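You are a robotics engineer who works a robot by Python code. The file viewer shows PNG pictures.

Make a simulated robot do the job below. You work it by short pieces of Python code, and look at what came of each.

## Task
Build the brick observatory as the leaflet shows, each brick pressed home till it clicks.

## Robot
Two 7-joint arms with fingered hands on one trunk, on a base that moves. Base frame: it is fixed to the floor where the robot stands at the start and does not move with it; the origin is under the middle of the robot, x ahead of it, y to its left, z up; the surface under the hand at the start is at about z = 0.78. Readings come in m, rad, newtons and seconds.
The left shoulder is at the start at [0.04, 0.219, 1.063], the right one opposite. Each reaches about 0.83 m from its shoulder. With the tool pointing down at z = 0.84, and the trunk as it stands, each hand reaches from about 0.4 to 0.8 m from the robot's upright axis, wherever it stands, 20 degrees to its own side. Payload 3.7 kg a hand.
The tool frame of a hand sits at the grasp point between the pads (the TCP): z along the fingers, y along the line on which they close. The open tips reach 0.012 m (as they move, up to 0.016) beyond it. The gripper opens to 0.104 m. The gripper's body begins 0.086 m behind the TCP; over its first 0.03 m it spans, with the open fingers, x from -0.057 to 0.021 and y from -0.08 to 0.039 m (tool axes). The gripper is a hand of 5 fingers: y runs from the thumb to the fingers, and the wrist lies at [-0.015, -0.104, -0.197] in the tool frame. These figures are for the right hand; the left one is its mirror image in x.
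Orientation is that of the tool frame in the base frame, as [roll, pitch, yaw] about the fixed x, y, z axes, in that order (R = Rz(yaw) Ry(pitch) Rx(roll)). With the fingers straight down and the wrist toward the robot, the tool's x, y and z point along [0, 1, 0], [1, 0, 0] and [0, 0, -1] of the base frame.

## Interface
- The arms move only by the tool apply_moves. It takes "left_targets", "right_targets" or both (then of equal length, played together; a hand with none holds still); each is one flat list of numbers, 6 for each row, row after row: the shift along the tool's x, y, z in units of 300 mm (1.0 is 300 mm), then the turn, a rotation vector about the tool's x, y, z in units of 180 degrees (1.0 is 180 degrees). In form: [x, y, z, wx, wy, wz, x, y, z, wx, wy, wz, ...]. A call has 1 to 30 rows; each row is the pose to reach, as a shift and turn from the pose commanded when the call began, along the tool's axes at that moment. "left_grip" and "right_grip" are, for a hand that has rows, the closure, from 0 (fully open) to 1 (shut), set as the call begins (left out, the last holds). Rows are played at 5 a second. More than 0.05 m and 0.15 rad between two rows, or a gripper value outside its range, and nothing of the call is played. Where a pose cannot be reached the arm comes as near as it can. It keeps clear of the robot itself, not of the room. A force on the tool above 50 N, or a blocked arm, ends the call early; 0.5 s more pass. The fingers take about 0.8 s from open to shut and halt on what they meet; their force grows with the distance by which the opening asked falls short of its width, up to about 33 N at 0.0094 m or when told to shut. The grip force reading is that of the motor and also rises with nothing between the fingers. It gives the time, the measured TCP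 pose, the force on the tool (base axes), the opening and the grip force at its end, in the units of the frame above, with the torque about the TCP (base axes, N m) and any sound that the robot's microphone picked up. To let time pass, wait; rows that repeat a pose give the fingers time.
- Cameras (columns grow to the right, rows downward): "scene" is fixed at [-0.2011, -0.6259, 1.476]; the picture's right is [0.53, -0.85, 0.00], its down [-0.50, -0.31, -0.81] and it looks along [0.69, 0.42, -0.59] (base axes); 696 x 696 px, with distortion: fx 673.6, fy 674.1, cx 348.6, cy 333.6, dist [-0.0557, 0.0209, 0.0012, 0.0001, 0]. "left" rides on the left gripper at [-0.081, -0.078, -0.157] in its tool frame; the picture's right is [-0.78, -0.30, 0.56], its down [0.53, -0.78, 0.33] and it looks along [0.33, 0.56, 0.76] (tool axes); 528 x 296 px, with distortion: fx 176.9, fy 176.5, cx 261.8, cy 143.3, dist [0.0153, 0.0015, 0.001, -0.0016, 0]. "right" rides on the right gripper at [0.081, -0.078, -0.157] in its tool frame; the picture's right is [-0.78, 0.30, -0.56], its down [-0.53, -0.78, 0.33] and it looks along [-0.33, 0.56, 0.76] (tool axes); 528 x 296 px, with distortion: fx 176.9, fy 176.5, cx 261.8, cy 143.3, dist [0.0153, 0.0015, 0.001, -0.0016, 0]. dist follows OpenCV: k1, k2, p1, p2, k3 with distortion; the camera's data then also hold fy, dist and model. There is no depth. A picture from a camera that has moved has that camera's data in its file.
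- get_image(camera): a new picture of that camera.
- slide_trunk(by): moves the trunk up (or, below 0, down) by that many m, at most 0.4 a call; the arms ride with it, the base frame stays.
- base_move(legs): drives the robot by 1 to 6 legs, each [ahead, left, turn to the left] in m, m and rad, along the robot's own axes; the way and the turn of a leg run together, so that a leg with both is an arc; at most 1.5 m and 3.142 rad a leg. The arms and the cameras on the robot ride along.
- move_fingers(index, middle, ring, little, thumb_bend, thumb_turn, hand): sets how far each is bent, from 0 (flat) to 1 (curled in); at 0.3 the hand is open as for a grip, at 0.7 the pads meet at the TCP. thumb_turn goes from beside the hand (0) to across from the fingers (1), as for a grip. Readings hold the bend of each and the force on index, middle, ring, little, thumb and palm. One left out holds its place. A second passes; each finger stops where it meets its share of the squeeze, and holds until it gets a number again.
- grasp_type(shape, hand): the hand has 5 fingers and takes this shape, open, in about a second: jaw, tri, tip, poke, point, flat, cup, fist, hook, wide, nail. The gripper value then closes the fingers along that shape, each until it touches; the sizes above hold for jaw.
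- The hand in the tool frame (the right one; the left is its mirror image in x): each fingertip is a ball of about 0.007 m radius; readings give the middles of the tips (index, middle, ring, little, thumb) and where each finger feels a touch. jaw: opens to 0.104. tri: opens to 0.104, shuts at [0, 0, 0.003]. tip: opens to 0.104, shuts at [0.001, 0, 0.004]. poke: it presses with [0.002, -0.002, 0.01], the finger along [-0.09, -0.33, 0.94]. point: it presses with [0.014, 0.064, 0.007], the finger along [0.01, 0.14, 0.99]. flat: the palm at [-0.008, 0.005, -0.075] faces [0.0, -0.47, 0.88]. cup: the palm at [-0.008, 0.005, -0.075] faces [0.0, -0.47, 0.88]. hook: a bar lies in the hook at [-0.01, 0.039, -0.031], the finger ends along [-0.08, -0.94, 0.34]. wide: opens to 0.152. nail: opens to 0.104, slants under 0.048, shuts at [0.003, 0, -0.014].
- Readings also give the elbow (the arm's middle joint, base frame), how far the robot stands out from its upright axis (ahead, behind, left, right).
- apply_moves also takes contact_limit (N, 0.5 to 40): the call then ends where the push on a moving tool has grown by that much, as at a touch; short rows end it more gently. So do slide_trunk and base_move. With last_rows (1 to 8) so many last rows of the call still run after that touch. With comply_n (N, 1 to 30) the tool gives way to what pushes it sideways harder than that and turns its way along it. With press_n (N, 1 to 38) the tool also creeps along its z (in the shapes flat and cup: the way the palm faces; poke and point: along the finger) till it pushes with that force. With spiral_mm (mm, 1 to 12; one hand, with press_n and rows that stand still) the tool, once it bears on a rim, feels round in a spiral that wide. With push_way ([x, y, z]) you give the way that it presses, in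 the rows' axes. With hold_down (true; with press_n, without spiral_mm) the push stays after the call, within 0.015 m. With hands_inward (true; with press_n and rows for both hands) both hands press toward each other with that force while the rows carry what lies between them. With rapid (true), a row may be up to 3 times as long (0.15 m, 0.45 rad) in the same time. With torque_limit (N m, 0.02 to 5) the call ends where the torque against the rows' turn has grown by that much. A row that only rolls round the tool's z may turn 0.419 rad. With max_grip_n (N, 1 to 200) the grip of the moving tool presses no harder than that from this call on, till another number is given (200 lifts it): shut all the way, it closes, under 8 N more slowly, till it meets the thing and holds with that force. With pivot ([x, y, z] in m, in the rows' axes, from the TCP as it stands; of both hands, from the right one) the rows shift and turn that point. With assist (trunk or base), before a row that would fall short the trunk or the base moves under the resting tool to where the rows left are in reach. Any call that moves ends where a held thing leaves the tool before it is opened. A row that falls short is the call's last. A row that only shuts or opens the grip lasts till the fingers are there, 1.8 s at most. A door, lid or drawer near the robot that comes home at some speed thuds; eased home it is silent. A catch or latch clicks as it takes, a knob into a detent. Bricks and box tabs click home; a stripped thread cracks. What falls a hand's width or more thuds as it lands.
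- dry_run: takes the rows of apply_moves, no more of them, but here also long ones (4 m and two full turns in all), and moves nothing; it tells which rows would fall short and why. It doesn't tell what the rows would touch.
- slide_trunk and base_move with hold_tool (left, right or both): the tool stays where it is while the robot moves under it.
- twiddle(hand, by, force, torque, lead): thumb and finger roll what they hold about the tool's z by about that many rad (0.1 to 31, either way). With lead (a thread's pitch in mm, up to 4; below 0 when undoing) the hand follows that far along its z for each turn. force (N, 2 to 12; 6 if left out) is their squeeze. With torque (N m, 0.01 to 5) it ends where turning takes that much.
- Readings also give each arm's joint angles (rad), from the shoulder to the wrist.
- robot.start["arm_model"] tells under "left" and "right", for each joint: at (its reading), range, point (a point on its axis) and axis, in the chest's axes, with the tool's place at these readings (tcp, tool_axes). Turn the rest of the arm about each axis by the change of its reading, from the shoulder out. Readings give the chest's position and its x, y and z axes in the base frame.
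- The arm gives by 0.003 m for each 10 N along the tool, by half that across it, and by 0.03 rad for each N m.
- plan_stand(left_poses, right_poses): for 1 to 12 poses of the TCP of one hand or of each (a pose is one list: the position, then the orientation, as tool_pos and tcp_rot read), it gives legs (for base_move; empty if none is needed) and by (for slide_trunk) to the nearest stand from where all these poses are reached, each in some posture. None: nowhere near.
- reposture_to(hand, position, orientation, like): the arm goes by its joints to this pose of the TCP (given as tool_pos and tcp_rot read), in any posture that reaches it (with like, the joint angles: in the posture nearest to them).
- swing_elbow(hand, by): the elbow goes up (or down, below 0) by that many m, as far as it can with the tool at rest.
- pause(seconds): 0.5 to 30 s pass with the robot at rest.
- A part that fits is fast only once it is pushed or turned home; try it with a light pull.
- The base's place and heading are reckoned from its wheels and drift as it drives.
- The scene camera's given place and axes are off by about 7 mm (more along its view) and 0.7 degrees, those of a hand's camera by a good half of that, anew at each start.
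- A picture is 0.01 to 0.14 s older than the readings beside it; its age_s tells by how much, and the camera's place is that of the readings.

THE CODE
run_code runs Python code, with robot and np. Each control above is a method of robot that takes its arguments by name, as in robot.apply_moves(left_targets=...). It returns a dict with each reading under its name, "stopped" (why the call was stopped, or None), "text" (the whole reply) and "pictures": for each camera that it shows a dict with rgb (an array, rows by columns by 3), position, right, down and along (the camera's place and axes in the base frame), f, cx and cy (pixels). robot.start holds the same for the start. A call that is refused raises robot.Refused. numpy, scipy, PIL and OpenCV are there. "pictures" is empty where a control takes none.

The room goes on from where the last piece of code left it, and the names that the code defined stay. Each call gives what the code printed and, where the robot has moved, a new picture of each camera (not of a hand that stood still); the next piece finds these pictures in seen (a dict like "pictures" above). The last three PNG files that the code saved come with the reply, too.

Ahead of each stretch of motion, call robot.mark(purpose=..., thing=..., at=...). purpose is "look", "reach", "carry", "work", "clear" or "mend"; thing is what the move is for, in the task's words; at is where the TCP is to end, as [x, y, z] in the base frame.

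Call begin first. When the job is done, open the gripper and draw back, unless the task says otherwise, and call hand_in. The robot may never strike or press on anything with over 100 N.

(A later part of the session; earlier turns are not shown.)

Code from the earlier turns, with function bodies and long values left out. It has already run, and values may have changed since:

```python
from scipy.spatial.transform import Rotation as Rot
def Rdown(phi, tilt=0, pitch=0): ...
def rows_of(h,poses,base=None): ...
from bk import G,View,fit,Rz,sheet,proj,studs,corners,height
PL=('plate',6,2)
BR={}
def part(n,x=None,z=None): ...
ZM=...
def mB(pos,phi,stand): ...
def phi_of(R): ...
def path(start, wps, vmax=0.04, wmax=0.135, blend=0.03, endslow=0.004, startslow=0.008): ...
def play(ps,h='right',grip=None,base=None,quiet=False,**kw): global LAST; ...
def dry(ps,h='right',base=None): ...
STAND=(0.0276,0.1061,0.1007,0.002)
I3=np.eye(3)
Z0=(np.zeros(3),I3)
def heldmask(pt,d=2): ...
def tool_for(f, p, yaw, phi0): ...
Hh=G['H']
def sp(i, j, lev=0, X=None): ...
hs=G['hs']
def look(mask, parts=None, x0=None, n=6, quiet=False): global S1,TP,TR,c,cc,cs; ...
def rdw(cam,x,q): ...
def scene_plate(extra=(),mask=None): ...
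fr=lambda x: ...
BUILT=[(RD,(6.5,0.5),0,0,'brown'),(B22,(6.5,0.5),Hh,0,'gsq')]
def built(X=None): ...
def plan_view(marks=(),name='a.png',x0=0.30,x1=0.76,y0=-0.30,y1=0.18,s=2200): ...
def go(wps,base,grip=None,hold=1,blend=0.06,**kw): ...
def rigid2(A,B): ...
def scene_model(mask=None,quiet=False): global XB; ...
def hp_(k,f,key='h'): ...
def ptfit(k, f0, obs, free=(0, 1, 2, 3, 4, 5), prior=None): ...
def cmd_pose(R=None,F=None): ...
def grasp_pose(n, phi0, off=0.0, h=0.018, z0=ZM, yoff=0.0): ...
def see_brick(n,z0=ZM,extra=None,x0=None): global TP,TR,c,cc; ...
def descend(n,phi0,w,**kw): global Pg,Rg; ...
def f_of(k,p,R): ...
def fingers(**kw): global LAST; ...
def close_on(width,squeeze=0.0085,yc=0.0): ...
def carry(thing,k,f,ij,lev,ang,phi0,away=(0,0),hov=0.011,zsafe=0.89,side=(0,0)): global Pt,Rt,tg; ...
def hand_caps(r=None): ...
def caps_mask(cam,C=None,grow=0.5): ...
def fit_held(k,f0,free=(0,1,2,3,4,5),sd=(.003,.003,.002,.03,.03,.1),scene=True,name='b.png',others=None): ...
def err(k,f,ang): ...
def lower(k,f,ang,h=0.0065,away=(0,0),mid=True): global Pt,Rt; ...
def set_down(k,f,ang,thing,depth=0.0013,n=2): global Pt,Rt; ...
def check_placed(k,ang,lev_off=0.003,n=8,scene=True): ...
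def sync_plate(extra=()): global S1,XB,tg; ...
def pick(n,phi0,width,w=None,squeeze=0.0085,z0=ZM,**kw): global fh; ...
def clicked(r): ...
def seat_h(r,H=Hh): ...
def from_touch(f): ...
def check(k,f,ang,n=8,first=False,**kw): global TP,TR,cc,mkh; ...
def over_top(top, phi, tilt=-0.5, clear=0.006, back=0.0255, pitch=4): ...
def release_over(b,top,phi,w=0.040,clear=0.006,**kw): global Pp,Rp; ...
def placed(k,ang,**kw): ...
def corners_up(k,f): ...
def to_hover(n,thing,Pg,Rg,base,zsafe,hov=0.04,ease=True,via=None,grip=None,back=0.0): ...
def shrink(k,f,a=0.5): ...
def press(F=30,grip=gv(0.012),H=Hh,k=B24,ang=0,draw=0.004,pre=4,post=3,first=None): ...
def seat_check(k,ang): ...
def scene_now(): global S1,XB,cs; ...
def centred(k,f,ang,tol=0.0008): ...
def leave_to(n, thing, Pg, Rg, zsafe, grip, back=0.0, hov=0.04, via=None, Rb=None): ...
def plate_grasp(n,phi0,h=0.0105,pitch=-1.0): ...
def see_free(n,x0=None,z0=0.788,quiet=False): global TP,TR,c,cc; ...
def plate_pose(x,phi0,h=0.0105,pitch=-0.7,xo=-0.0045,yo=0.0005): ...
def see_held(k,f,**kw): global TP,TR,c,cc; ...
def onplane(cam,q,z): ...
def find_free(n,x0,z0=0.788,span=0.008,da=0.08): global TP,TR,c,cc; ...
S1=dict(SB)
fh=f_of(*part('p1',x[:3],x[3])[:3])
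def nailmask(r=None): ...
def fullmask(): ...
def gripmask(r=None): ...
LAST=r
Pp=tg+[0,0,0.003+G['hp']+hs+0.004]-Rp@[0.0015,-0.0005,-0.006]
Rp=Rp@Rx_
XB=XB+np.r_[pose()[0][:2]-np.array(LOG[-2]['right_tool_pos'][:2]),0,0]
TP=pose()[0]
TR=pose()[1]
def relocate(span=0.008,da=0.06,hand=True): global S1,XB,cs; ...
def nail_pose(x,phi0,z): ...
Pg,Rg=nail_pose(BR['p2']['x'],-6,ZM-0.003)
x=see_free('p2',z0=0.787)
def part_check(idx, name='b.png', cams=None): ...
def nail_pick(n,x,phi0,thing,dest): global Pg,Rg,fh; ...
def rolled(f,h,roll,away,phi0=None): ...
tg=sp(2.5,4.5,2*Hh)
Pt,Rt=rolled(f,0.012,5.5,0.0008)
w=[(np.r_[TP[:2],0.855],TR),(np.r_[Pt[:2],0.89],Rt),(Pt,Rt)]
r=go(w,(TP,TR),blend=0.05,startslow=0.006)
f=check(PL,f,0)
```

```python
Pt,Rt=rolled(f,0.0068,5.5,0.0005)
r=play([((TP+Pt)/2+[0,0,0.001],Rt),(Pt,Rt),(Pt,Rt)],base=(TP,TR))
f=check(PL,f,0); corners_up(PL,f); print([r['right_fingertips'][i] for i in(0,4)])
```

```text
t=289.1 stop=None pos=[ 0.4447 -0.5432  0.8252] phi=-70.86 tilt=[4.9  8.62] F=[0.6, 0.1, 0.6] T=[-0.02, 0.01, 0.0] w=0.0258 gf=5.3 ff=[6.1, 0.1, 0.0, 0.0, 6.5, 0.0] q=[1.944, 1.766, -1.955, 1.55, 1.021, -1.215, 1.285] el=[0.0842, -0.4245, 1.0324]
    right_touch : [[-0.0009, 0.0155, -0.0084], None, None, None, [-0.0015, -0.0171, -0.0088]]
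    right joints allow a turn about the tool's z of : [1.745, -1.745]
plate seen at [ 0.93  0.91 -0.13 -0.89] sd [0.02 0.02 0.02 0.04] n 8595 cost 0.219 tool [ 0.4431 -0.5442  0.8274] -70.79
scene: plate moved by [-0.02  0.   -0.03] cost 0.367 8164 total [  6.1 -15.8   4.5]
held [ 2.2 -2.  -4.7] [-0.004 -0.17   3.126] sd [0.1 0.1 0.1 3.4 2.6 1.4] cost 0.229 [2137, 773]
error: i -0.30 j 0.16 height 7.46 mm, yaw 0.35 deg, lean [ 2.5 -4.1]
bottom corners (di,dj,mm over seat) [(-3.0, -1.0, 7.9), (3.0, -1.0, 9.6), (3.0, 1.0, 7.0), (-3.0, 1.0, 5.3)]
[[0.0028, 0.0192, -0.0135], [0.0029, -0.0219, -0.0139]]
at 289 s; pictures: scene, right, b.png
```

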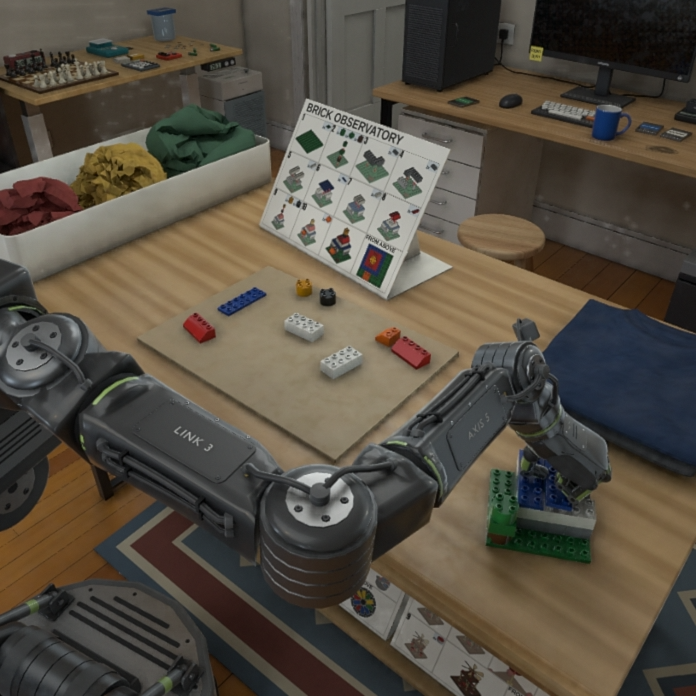

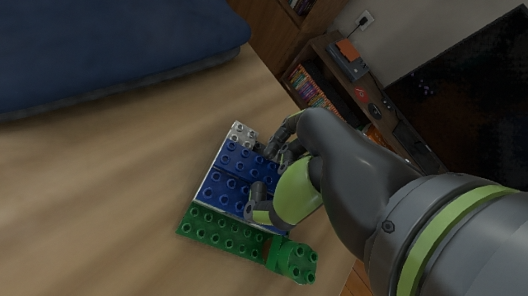

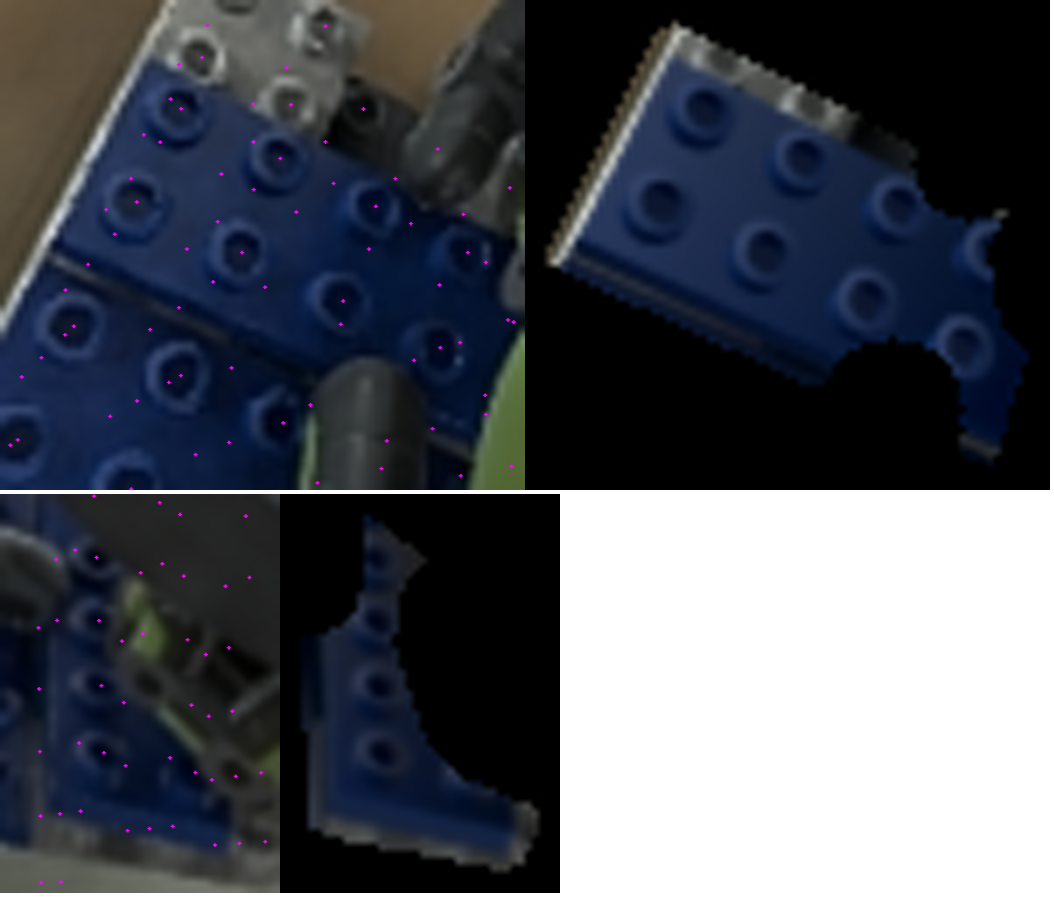

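```python
f1=f.copy(); f1[4]=-0.155
Pt,Rt=rolled(f1,0.0040,5.2,0.0005); robot.mark(purpose='work',thing='second blue 2x6 plate, set it on its studs',at=Pt.tolist())
r=play([(Pt+[0,0,0.0012],Rt),(Pt,Rt)],base=(TP,TR)); b=(Pt.copy(),Rt.copy())
f=check(PL,f1,0); corners_up(PL,f); print([r['right_fingertips'][i] for i in(0,4)])
```

```text
t=290.0 stop=None pos=[ 0.4428 -0.5425  0.825 ] phi=-71.24 tilt=[5.52 8.46] F=[0.7, -0.1, 2.1] T=[0.06, 0.01, 0.0] w=0.0267 gf=3.1 ff=[4.4, 0.0, 0.0, 0.0, 7.8, 0.0] q=[1.941, 1.761, -1.958, 1.541, 1.031, -1.215, 1.288] el=[0.0847, -0.4282, 1.0355]
    right_touch : [[-0.0013, 0.0143, -0.0095], None, None, None, [0.0001, -0.0183, -0.0082]]
    right joints allow a turn about the tool's z of : [1.745, -1.745]
plate seen at [ 0.04  0.82  0.15 -0.67] sd [0.02 0.02 0.02 0.04] n 8643 cost 0.215 tool [ 0.4433 -0.5439  0.8253] -71.42
scene: plate moved by [-0.43 -0.31  0.09] cost 0.374 8055 total [  5.7 -16.2   4.6]
held [ 1.9 -2.1 -4.6] [-0.017 -0.167  3.122] sd [0.1 0.1 0.1 3.8 2.5 1.2] cost 0.234 [2073, 776]
error: i -0.31 j -0.20 height 5.15 mm, yaw -0.09 deg, lean [ 2.4 -4. ]
bottom corners (di,dj,mm over seat) [(-3.0, -1.0, 5.7), (3.0, -1.0, 7.1), (3.0, 1.0, 4.6), (-3.0, 1.0, 3.2)]
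[[0.0023, 0.0204, -0.014], [0.0014, -0.0219, -0.0151]]
at 290 s; pictures: scene, b.png
```

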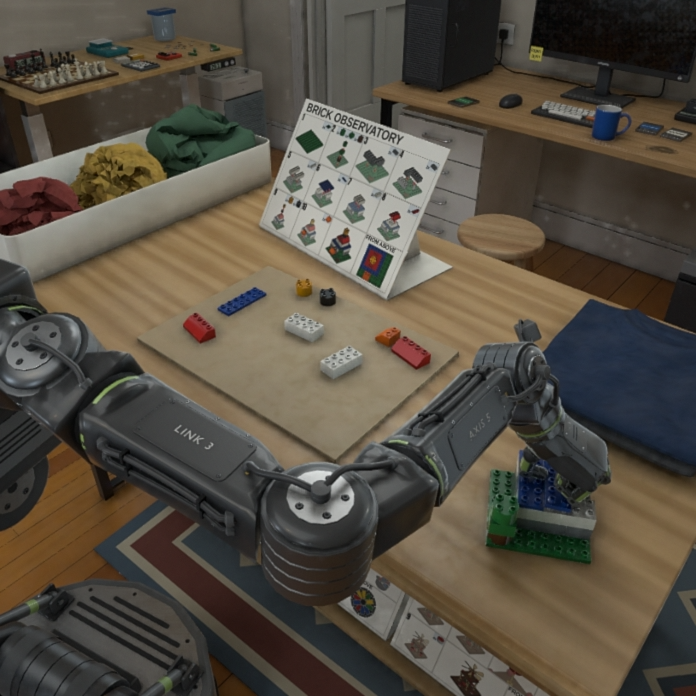

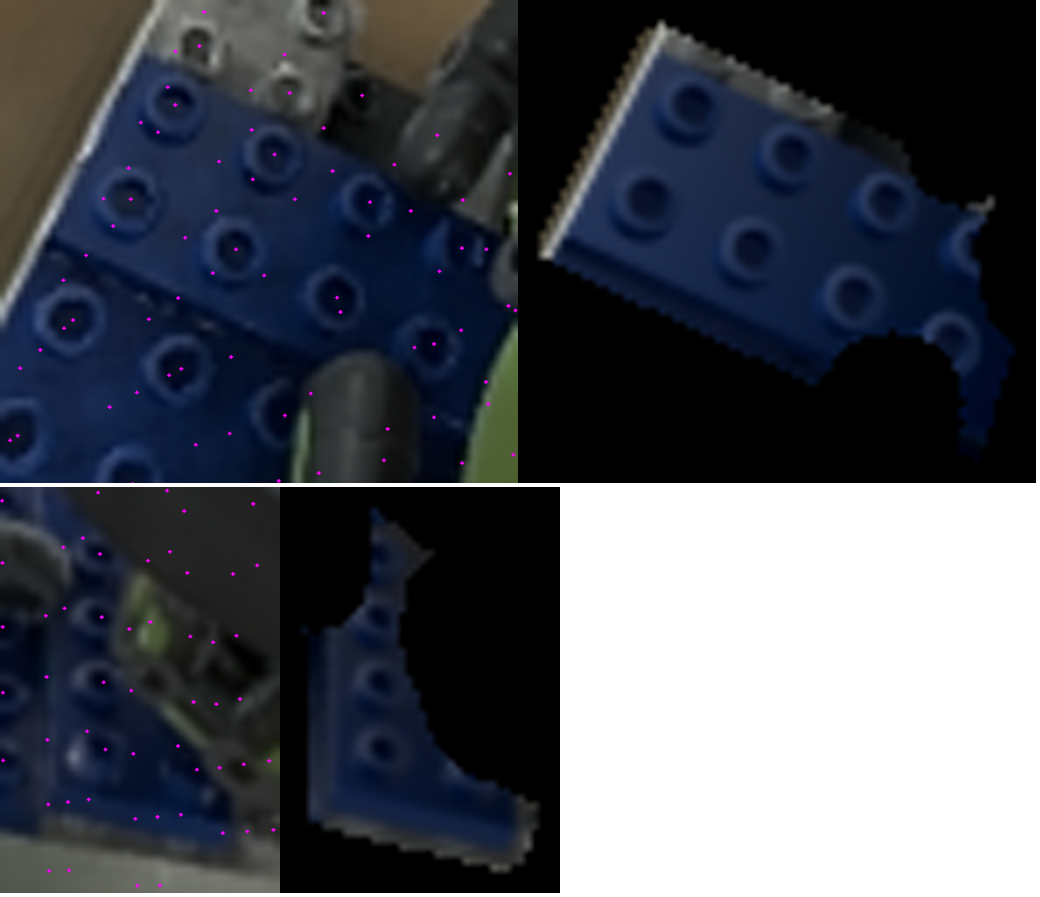

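```python
b2=(b[0]+[0,0,0.0008]+Rz(XB[2])@[0,-0.0008,0],b[1])
r=play([b2],base=b)
def nail_release(b,w=0.037):
    global Pp,Rp
    Rp=Rdown(np.degrees(XB[2])-90,pitch=-1.5); Pp=tg+[0,0,0.003+G['hp']+hs+0.004]-Rp@[0.0035,-0.0005,-0.007]
    ps=[(b[0]+[0,0,0.001],b[1]),(b[0]+[0,0,0.005],b[1])]+path((b[0]+[0,0,0.005],b[1]),[(Pp+[0,0,0.001],Rp)],blend=0.004,startslow=0.012,endslow=0.008)+[(Pp,Rp)]
    return play(ps,base=b,grip=1-w/0.104)
r=nail_release(b2); print([LAST['right_fingertips'][i] for i in(0,4)])
f=placed(PL,0); corners_up(PL,f)
```

```text
t=290.5 stop=None pos=[ 0.443  -0.5438  0.8257] phi=-71.41 tilt=[5.46 8.57] F=[0.2, 0.4, 0.6] T=[0.03, 0.01, 0.0] w=0.0262 gf=3.3 ff=[3.8, 0.1, 0.0, 0.0, 5.9, 0.0] q=[1.941, 1.761, -1.957, 1.539, 1.031, -1.216, 1.286] el=[0.0847, -0.4282, 1.0355]
    right_touch : [[-0.0001, 0.0153, -0.0092], None, None, None, [-0.0003, -0.0187, -0.0077]]
    right joints allow a turn about the tool's z of : [1.571, -1.745]
t=292.4 stop=None pos=[ 0.4397 -0.5427  0.8365] phi=-70.18 tilt=[-1.75  0.06] F=[-0.1, 0.2, -1.3] T=[0.02, 0.01, 0.0] w=0.0361 gf=0.0 ff=[0.1, 0.0, 0.0, 0.1, 0.1, 0.1] q=[1.899, 1.724, -1.93, 1.618, 0.869, -1.332, 1.319] el=[0.0944, -0.4247, 1.0449]
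    right joints allow a turn about the tool's z of : [1.745, -2.094]
[[0.0015, 0.0244, -0.013], [0.0019, -0.0268, -0.0156]]
scene: plate moved by [-0.59 -0.52  0.27] cost 0.376 8328 total [  5.1 -16.7   4.9]
plate seen at [ 0.35  0.52 -0.21 -0.58] sd [0.02 0.02 0.01 0.04] n 9422 cost 0.195 tool [ 0.4392 -0.5443  0.8368] -69.93
held [ 3.5 -0.3  8.1] [ 0.071 -0.004 -0.001] sd [0.1 0.1 0.1 3.3 2.2 1.4] cost 0.216 [2286, 1303]
error: i 0.28 j 0.04 height 3.56 mm, yaw -0.05 deg, lean [ 1.  -2.1]
press pose off by [ 1.0026 -0.0613 -1.2307] tips [[0.0015, 0.0244, -0.013], [-0.008, -0.0037, -0.047], [0.0019, -0.0268, -0.0156]]
bottom corners (di,dj,mm over seat) [(3.0, 1.0, 3.1), (-3.0, 1.0, 2.8), (-3.0, -1.0, 4.1), (3.0, -1.0, 4.4)]
at 292 s; pictures: scene, right, b.png
```

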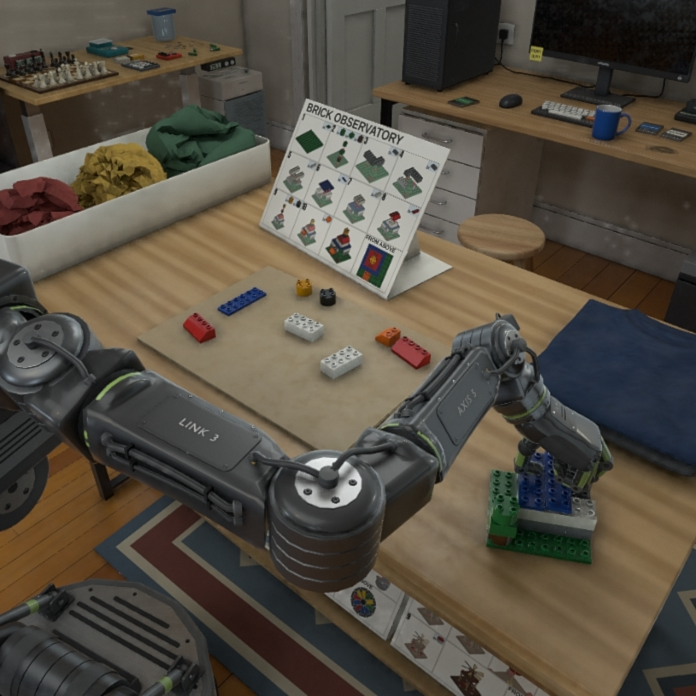

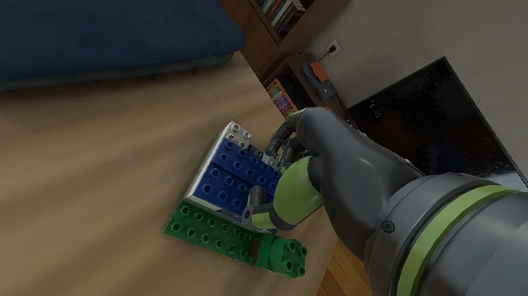

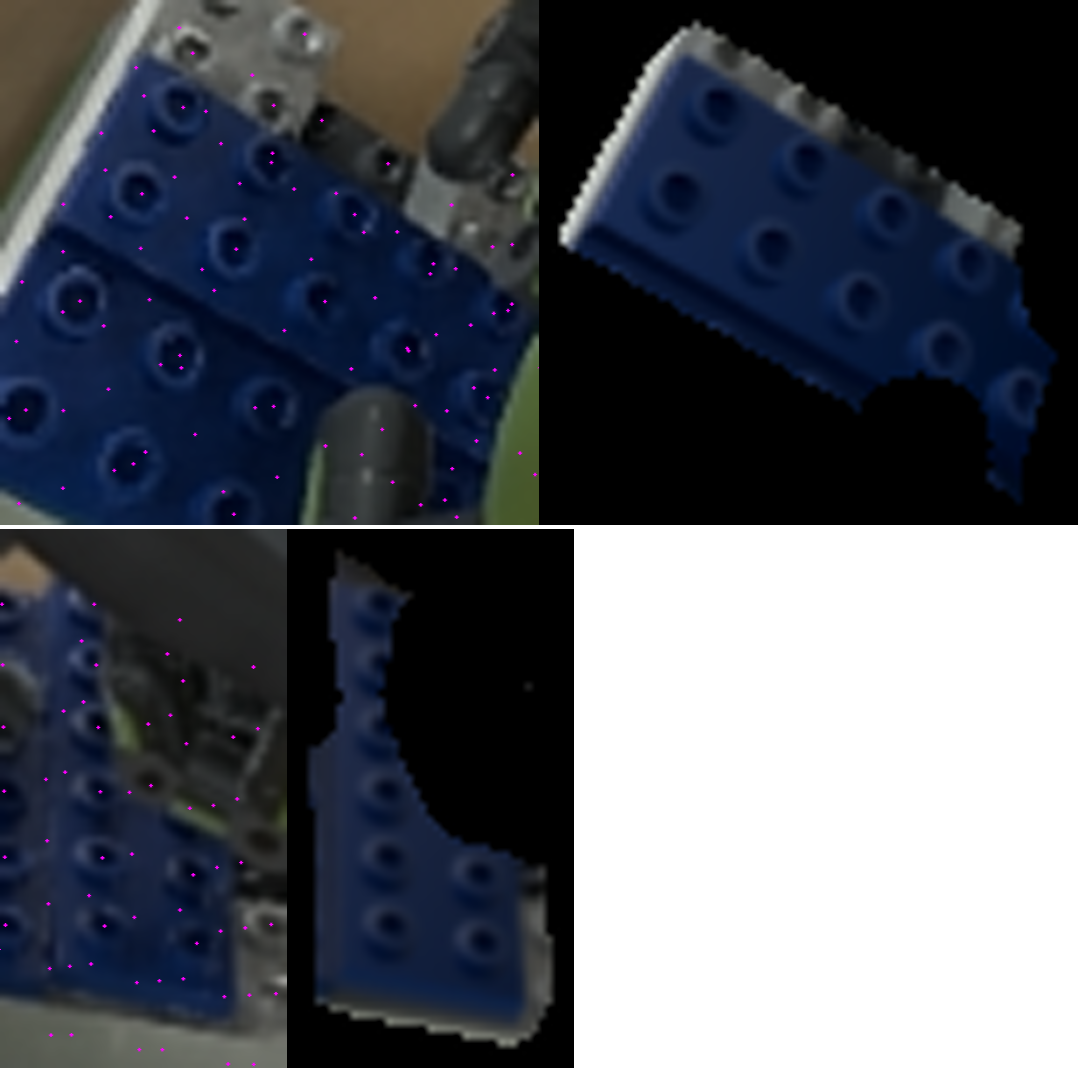

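```python
def nail_press(f,F=30,n=6):
    dn=(Rp.T@[0,0,-1.]).round(4).tolist(); e=np.array([f[0]-0.004,f[1]-0.0035,0.002])
    r=play([(e*0.5,I3),(e,I3),(e,I3)],base=Z0,grip=1-0.003/0.104,max_grip_n=15,quiet=True); print('tips',[LAST['right_fingertips'][i] for i in(0,4)],r['right_wrist_force'])
    r=play([(np.zeros(3),I3)]*n,base=Z0,press_n=F,push_way=dn)
    print([LAST['right_fingertips'][i] for i in(0,4)],'click',clicked(r))
    look(fullmask()|heldmask((PL,TR.T@(tg-TP),TR.T@Rz(XB[2])),5),built,n=3); return r,seat_check(PL,0)
r,f=nail_press(f)
```

```text
tips [[0.0031, 0.0118, -0.0125], [0.0017, -0.017, -0.0152]] [-0.5, 0.4, 0.3]
t=295.2 stop=None pos=[ 0.4384 -0.541   0.8225] phi=-70.21 tilt=[-2.61  0.8 ] F=[-3.4, -4.0, 26.4] T=[0.0, -0.08, -0.02] w=0.0053 gf=7.6 ff=[27.0, 0.1, 0.1, 0.1, 17.0, 0.1] q=[1.862, 1.723, -1.958, 1.621, 0.85, -1.274, 1.375] el=[0.096, -0.4228, 1.0431]
    left_mean force : [-0.16, 0.01, -0.01]
    right_mean force : [-2.02, -2.41, 16.16]
    right_touch : [[0.005, 0.0049, -0.0117], None, None, None, [-0.0005, -0.0044, -0.013]]
    right joints allow a turn about the tool's z of : [1.745, -2.269]
    heard : click
[[0.0044, 0.0057, -0.0172], [0.0042, -0.0066, -0.0202]] click True
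plate seen at [ 0.26  0.55 -0.18 -0.26] sd [0.02 0.02 0.01 0.04] n 9087 cost 0.189 tool [ 0.4379 -0.5417  0.8238] -70.05
scene: plate moved by [ 0.09 -0.13 -0.08] cost 0.383 8196 total [  5.2 -16.8   4.8]
plate seen at [ 0.15  0.69 -0.1  -0.26] sd [0.02 0.02 0.01 0.04] n 9764 cost 0.191 tool [ 0.438  -0.5418  0.8238] -70.13
held [ 3.8  3.2 -1.3] [ 0.019 -0.031 -0.004] sd [0.1 0.1 0.1 4.  3.2 1.8] cost 0.25 [1724, 798]
error: i 0.30 j 0.31 height 0.17 mm, yaw -0.03 deg, lean [0.5 1.7]
bottom corners (di,dj,mm over seat) [(3.0, 1.0, 1.4), (-3.0, 1.0, -0.3), (-3.0, -1.0, -1.1), (3.0, -1.0, 0.6)]
at 295 s; pictures: scene, right, b.png
```

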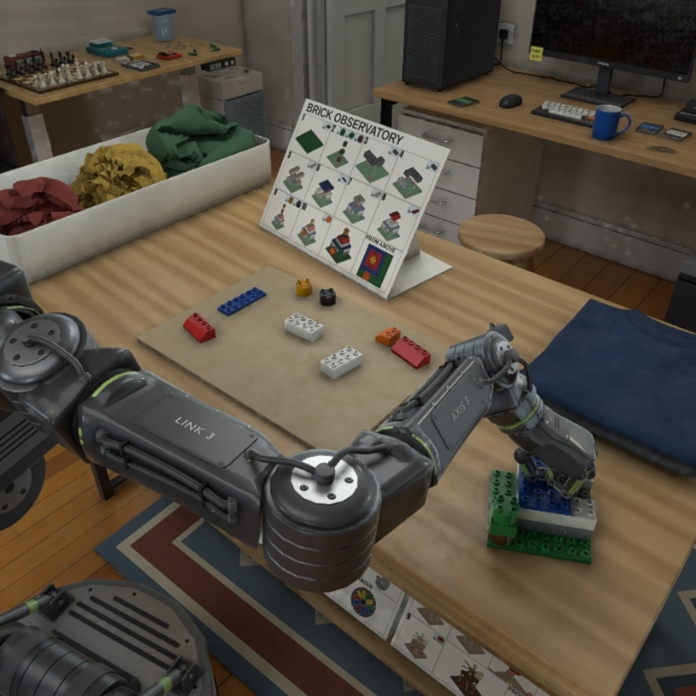

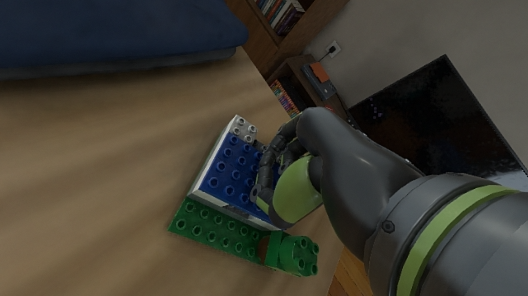

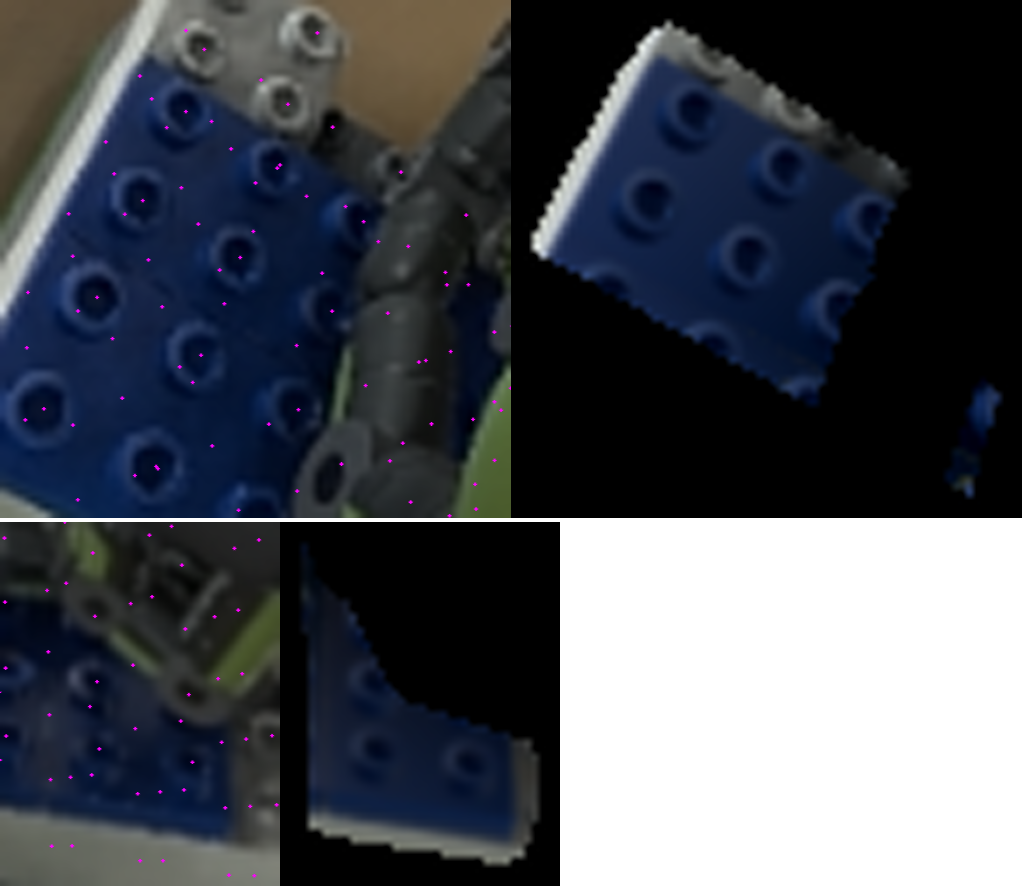

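```python
BUILT.append((PL,(2.5,4.5),2*Hh,0,'p2'))
base=cmd_pose(Rp)
for ph in(-98,82):
    Pg,Rg=nail_pose(BR['p3']['x'],ph,ZM-0.006); print(ph,Pg,[round(mB(Pg+[0,0,z_],phi_of(Rg),STAND),3) for z_ in(0,0.03,0.1)])
    w=[(np.r_[base[0][:2],0.88],base[1]),(np.r_[(base[0][:2]+Pg[:2])/2,0.885],Rdown((ph-70)/2)),(np.r_[Pg[:2],0.87],Rg),(Pg,Rg)]
    ps=path(base,w,blend=0.05); st=max(1,int(np.ceil(len(ps)/29)))
    print(len(ps),robot.dry_run(right_targets=rows_of('right',ps[::-1][::st][::-1],base))['text'][:600])
```

```text
-98 [0.5978 0.1089 0.78  ] [np.float64(0.003), np.float64(0.065), np.float64(0.094)]
24 every row is in reach
right fingertips at the last pose, as now bent (base frame): [[0.603, 0.104, 0.791], [0.591, 0.114, 0.832], [0.575, 0.12, 0.839], [0.563, 0.122, 0.844], [0.603, 0.116, 0.794]]
82 [0.6011 0.1109 0.78  ] [np.float64(0.514), np.float64(0.53), np.float64(0.541)]
27 every row is in reach
right fingertips at the last pose, as now bent (base frame): [[0.598, 0.117, 0.791], [0.609, 0.106, 0.832], [0.626, 0.101, 0.839], [0.637, 0.099, 0.844], [0.598, 0.104, 0.794]]
at 295 s; pictures: scene
```

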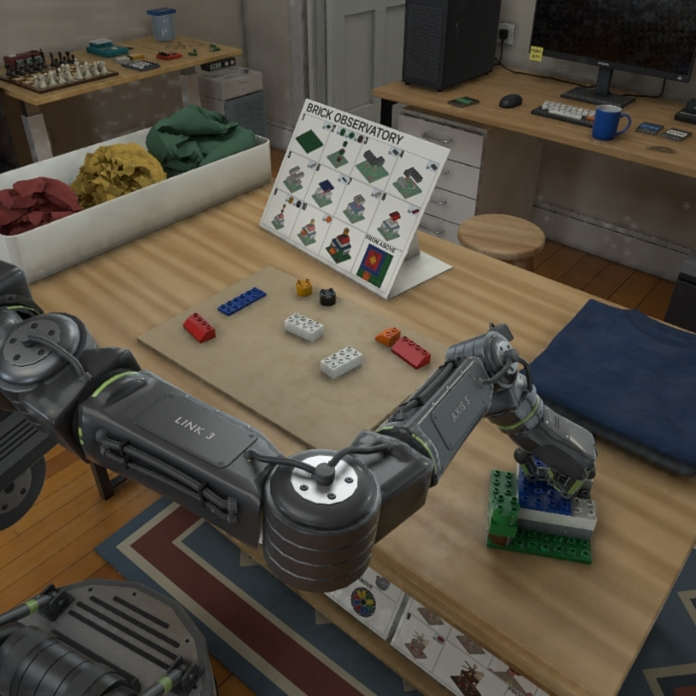

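```python
def leave_to(n,thing,Pg,Rg,zsafe,grip,back=0.0,hov=0.04,via=None,g0=None,up=0.014,k=0.0006,shape=None):
    # ease off a press with the fingers (nearly) as they are, then open on the way to the next piece
    F=np.array(LAST['right_wrist_force']); F=F if np.linalg.norm(F)>2 else 0*F
    base=(TP-F*[0.0003,0.0003,k],Rp); p0=base[0]; yv=Rdown(phi_of(Rp))[:,1]; dz=TP[2]-p0[2]; sh=np.r_[(TP-p0)[:2],0]*0.7-back*yv
    pre=[(p0+[0,0,z_]+y_*sh,Rp) for z_,y_ in((0.38*dz,0.4),(0.76*dz,0.8),(dz+0.005,1),(dz+up,1))]
    st=pre[-1]; d=Pg[:2]-p0[:2]; u=d/np.linalg.norm(d)
    w=[(np.r_[st[0][:2],max(st[0][2]+0.02,zsafe)],Rp)]+([] if via is None else via)+[(np.r_[Pg[:2]-0.03*u,max(0.875,Pg[2]+hov+0.03)],Rg),(Pg+[0,0,hov],Rg)]
    ps=path(st,w,blend=0.05,startslow=0.012); t=dry(pre+ps,base=base)
    if 'every row is in reach' not in t: print('NOT MOVED:',t); return None
    robot.mark(purpose='clear',thing='brick just pressed home',at=st[0].tolist())
    r=play(pre,base=base,grip=g0); global MID; MID=r
    if r['stopped']: return r
    robot.mark(purpose='reach',thing=thing,at=Pg.tolist())
    print(len(ps),'rows'); return play(ps+[ps[-1]],base=st,grip=grip)
Pg,Rg=nail_pose(BR['p3']['x'],82,ZM-0.003)
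r=leave_to('p3','third blue 2x6 plate',Pg,Rg,0.875,1-0.042/0.104,hov=0.026,g0=1-0.009/0.104)
if not r['stopped']:
    relocate(hand=False,span=0.006,da=0.04); part_check(len(built())-1)
    x=see_free('p3',z0=0.787); print(LAST['right_fingertips'][0],LAST['right_fingertips'][4])
```

```text
t=296.5 stop=None pos=[ 0.4372 -0.5414  0.8376] phi=-70.07 tilt=[-1.75  0.17] F=[-0.3, 0.3, -0.4] T=[0.0, 0.01, 0.04] w=0.0118 gf=0.1 ff=[0.0, 0.0, 0.0, 0.0, 0.0, 0.0] q=[1.871, 1.733, -1.902, 1.634, 0.869, -1.337, 1.325] el=[0.0916, -0.425, 1.0427]
    right joints allow a turn about the tool's z of : [1.92, -2.269]
25 rows
t=302.6 stop=None pos=[0.6004 0.1108 0.8063] phi=81.66 tilt=[-0.44 -0.  ] F=[0.0, 0.6, 0.6] T=[0.0, 0.0, 0.0] w=0.0421 gf=0.0 ff=[0.1, 0.0, 0.0, 0.1, 0.1, 0.0] q=[1.525, 0.468, -1.674, 1.22, 2.004, -0.913, -0.745] el=[0.3949, -0.2051, 1.0419]
    right joints allow a turn about the tool's z of : [3.142, -0.698]
coarse [ 0.3667  0.     -0.004   0.    ]
scene: plate moved by [-0.01  0.   -0.  ] cost 0.334 11925 -> total from start [  4.4 -21.1   5.2]
p2 corners [(3.0, 1.0, 0.3), (-3.0, 1.0, 0.3), (-3.0, -1.0, -0.1), (3.0, -1.0, -0.1)] cost 0.144
p3 at [0.5977 0.1096 2.9965 0.7877] moved [-1.75 -0.29 -0.21  0.74] cost 0.319 n 2626 in tool [ 0.0021 -0.001   0.0189  0.008  -0.0001 -0.0011]
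[0.0011, 0.0282, -0.0134] [0.0011, -0.0293, -0.0143]
at 303 s; pictures: scene, right, left, c.png, a.png
```

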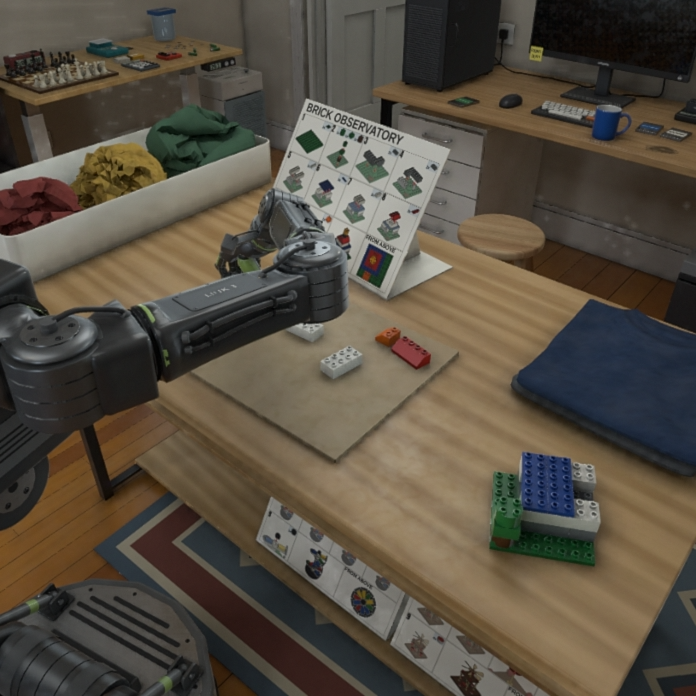

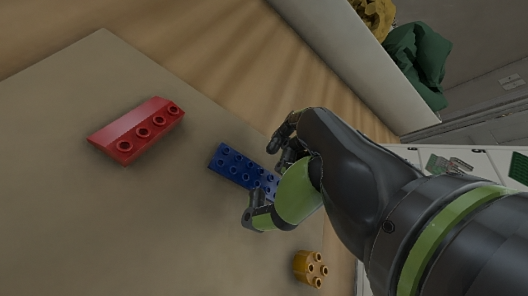

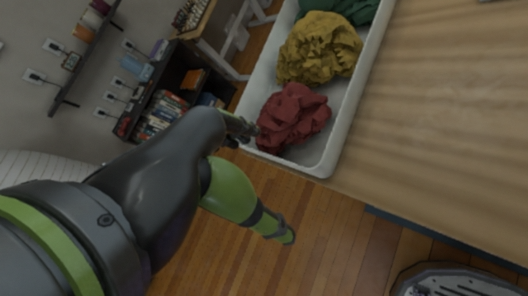

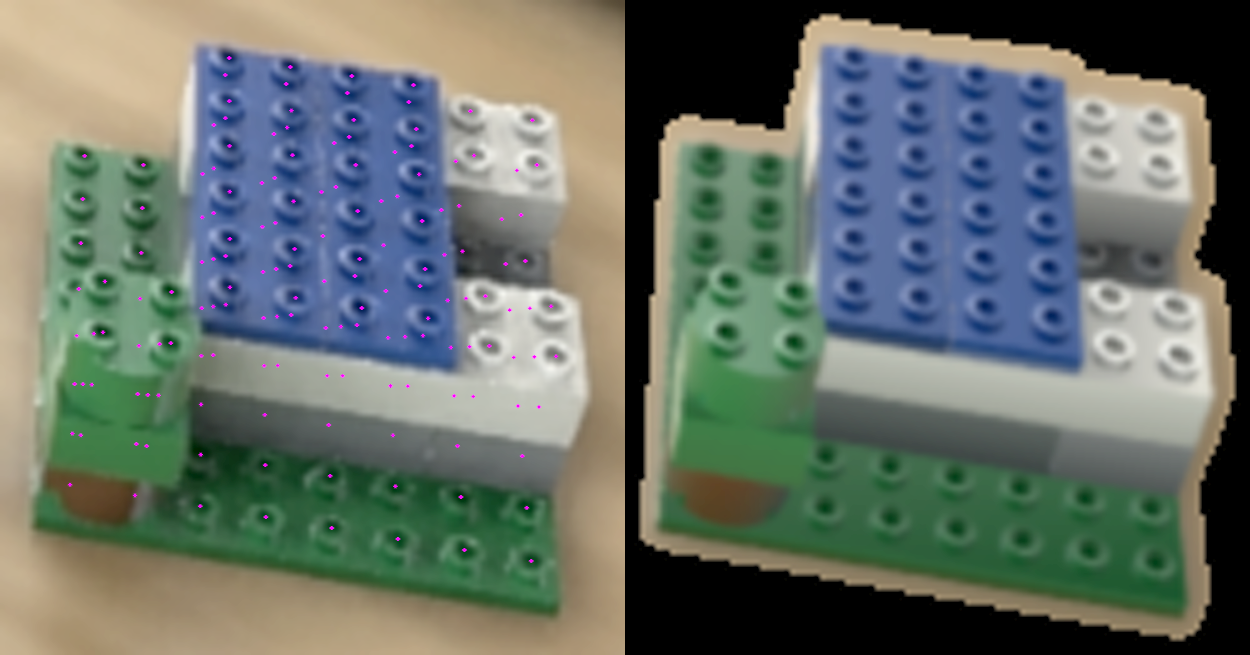

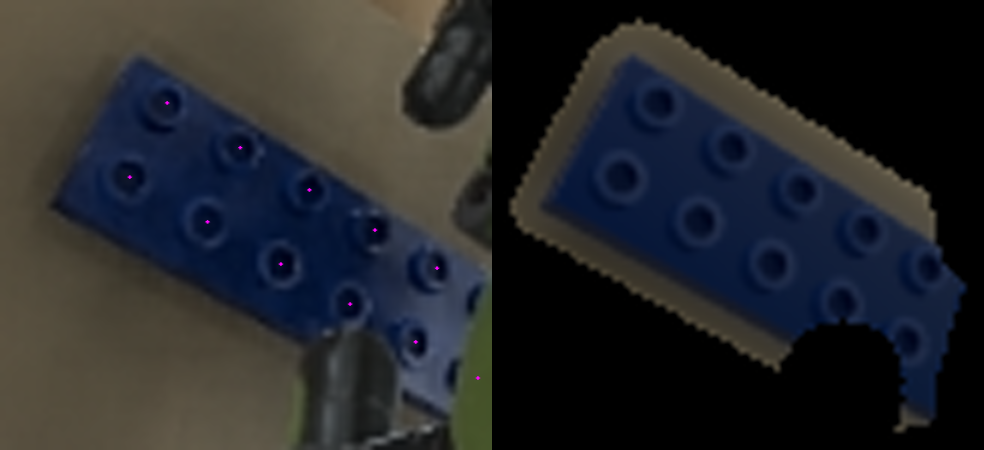

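```python
def nail_pose(x,phi0,z):
    a=np.degrees(x[2])+90; phi=phi0+((a-phi0+90)%180-90); R=Rdown(phi,pitch=-0.7)
    return np.r_[x[:2],z]-Rdown(phi)@[0.0,-0.0012,0],R
f=nail_pick('p3',x,82,'third blue 2x6 plate',sp(2.5,6.5,2*Hh))
ok=f is not None and LAST['right_finger forces'][4]>4 and f[2]<-0.0025 and abs(f[4])<0.15
print(ok)
```

```text
3 rows
t=303.7 stop=None pos=[0.5992 0.1107 0.7836] phi=81.66 tilt=[-0.44 -0.  ] F=[0.7, 1.3, -0.2] T=[-0.01, 0.01, -0.02] w=0.0421 gf=0.0 ff=[0.1, 0.0, 0.0, 0.0, 0.1, 0.0] q=[1.482, 0.461, -1.682, 1.204, 1.993, -0.878, -0.771] el=[0.3908, -0.2007, 1.0315]
    right joints allow a turn about the tool's z of : [0.349, -0.698]
t=304.4 stop=None pos=[0.6002 0.1102 0.7803] phi=81.66 tilt=[-0.55 -0.  ] F=[-0.5, -0.2, 1.0] T=[0.04, -0.03, 0.01] w=0.0421 gf=0.2 ff=[1.0, 0.0, 0.0, 0.1, 0.1, 0.0] q=[1.477, 0.459, -1.681, 1.201, 1.993, -0.876, -0.775] el=[0.3938, -0.2004, 1.0308]
    left_mean force : [0.11, 0.07, 0.14]
    right_mean force : [-0.17, -0.09, 0.15]
    right_touch : [[0.0058, 0.0241, -0.0079], None, None, None, None]
    right joints allow a turn about the tool's z of : [0.349, -0.698]
p3 at [0.5996 0.1109 3.0126 0.7849] moved [ 1.92  1.31  0.92 -2.86] cost 0.188 n 2550 in tool [ 0.0008  0.0004 -0.0042  0.0095  0.0009 -0.0165]
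t=306.1 stop=None pos=[0.5991 0.1111 0.7807] phi=81.66 tilt=[-0.44 -0.  ] F=[-0.1, -1.1, 4.8] T=[-0.02, 0.01, 0.01] w=0.0276 gf=4.7 ff=[5.9, 0.0, 0.1, 0.1, 7.7, 0.0] q=[1.475, 0.459, -1.681, 1.197, 1.991, -0.878, -0.775] el=[0.3903, -0.1997, 1.0289]
    left_mean force : [0.11, -0.16, 0.11]
    right_mean force : [-0.09, -1.32, 3.99]
    right_touch : [[0.0008, 0.0153, -0.0112], None, None, None, [-0.0003, -0.018, -0.0103]]
    right joints allow a turn about the tool's z of : [0.349, -0.698]
t=306.9 stop=None pos=[0.5987 0.1102 0.7926] phi=81.66 tilt=[-0.44 -0.  ] F=[0.1, -0.6, -0.9] T=[0.0, 0.0, -0.01] w=0.0265 gf=4.7 ff=[3.6, 0.1, 0.0, 0.0, 3.8, 0.0] q=[1.494, 0.469, -1.672, 1.218, 1.988, -0.894, -0.756] el=[0.3892, -0.2015, 1.0352]
    right_touch : [[-0.0006, 0.0147, -0.0101], None, None, None, [-0.0008, -0.0169, -0.0086]]
    right joints allow a turn about the tool's z of : [0.524, -0.873]
[[0.0025, 0.0196, -0.0134], [0.0024, -0.0228, -0.0146]]
held [ 1.1 -1.7 -3.4] [-0.056 -0.131 -0.015] sd [0.1 0.1 0.2 4.  4.4 2.4] cost 0.134 [2115]
world [0.5973 0.1083 0.797 ] tool [0.5987 0.1098 0.7936]
False
at 307 s; pictures: scene, right, a.png, b.png
```

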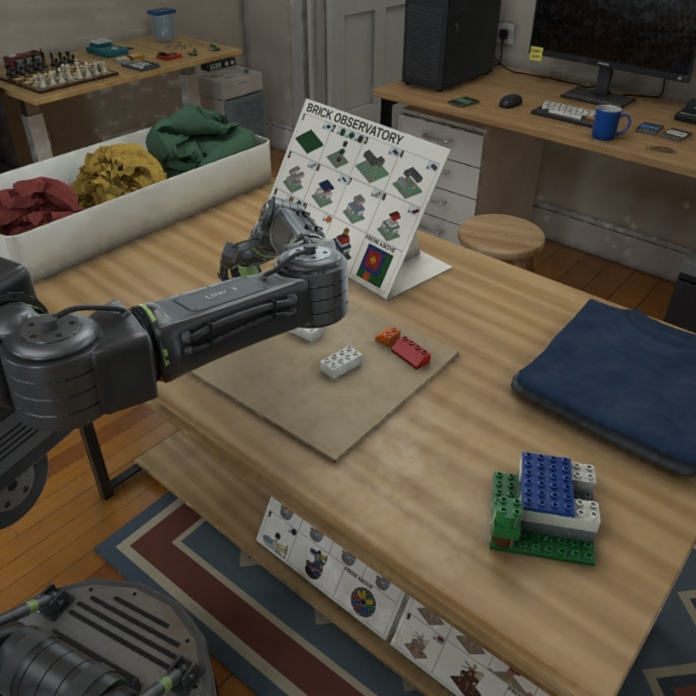

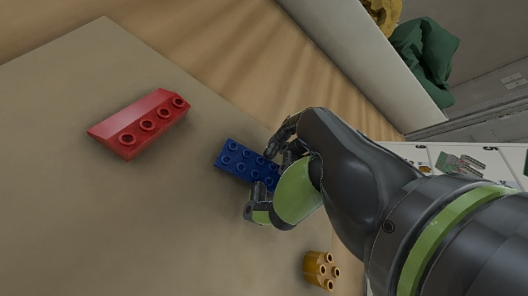

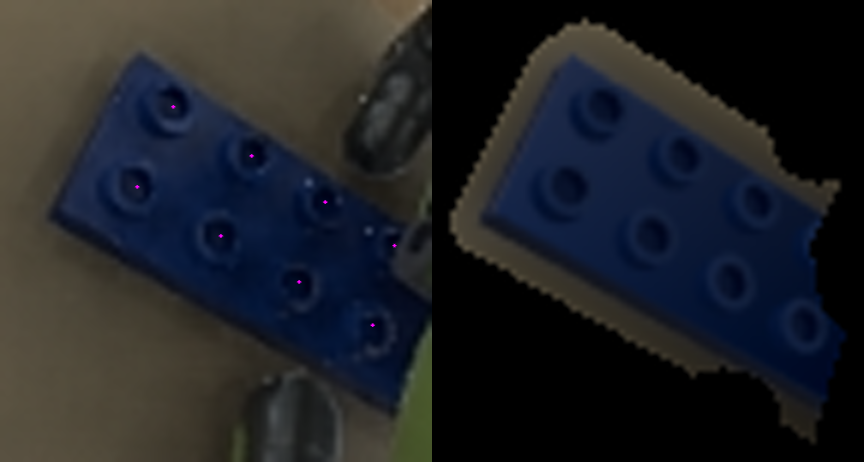

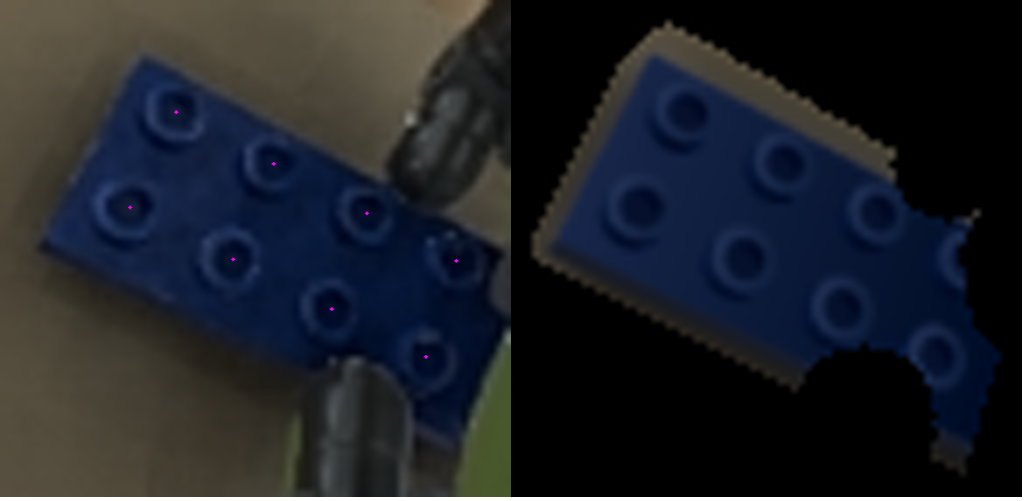

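```python
BR['p3']['gone']=True
f[3]=-0.02; f[4]=-0.16; f[2]=-0.004
tg=sp(2.5,6.5,2*Hh); Pt,Rt=rolled(f,0.012,5.5,0.0008); print(Pt,phi_of(Rt),Rt[2,1])
w=[(np.r_[TP[:2],0.855],TR),(np.r_[Pt[:2],0.89],Rt),(Pt,Rt)]
r=go(w,(TP,TR),blend=0.05,startslow=0.006)
if r is not None and not r['stopped']:
    f=check(PL,f,0,sd=(.003,.003,.002,.04,.08,.1)); corners_up(PL,f); print([r['right_fingertips'][i] for i in(0,4)])
```

```text
[ 0.4533 -0.5788  0.8328] -70.25653594224568 -0.11564027825848916
26 rows
t=313.3 stop=None pos=[ 0.4557 -0.5783  0.8277] phi=-69.82 tilt=[7.03 9.34] F=[-0.3, -0.8, -0.8] T=[-0.01, -0.02, -0.02] w=0.0254 gf=4.8 ff=[4.1, 0.1, 0.1, 0.0, 4.1, 0.1] q=[1.703, 1.684, -1.765, 1.323, 1.185, -1.107, 1.127] el=[0.104, -0.4251, 1.0489]
    right_touch : [[0.0008, 0.0143, -0.0095], None, None, None, [-0.002, -0.0173, -0.0073]]
    right joints allow a turn about the tool's z of : [1.222, -1.396]
plate seen at [ 0.98  0.61 -0.12 -0.33] sd [0.02 0.02 0.02 0.05] n 10928 cost 0.235 tool [ 0.4542 -0.5801  0.8279] -69.75
scene: plate moved by [-0.1   0.02 -0.08] cost 0.35 9804 total [  4.3 -21.1   5.1]
held [ 0.4 -1.9 -3.1] [-0.057 -0.237 -0.042] sd [0.1 0.1 0.1 3.9 2.7 1.5] cost 0.249 [2053, 925]
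error: i 0.21 j 2.03 height 6.18 mm, yaw 2.29 deg, lean [ 5.3 -2.1]
bottom corners (di,dj,mm over seat) [(3.0, 1.2, 8.4), (-3.0, 1.0, 1.7), (-2.9, -1.0, 3.9), (3.0, -0.7, 10.6)]
[[0.0028, 0.0184, -0.0136], [0.0015, -0.0217, -0.014]]
at 313 s; pictures: scene, right, b.png
```

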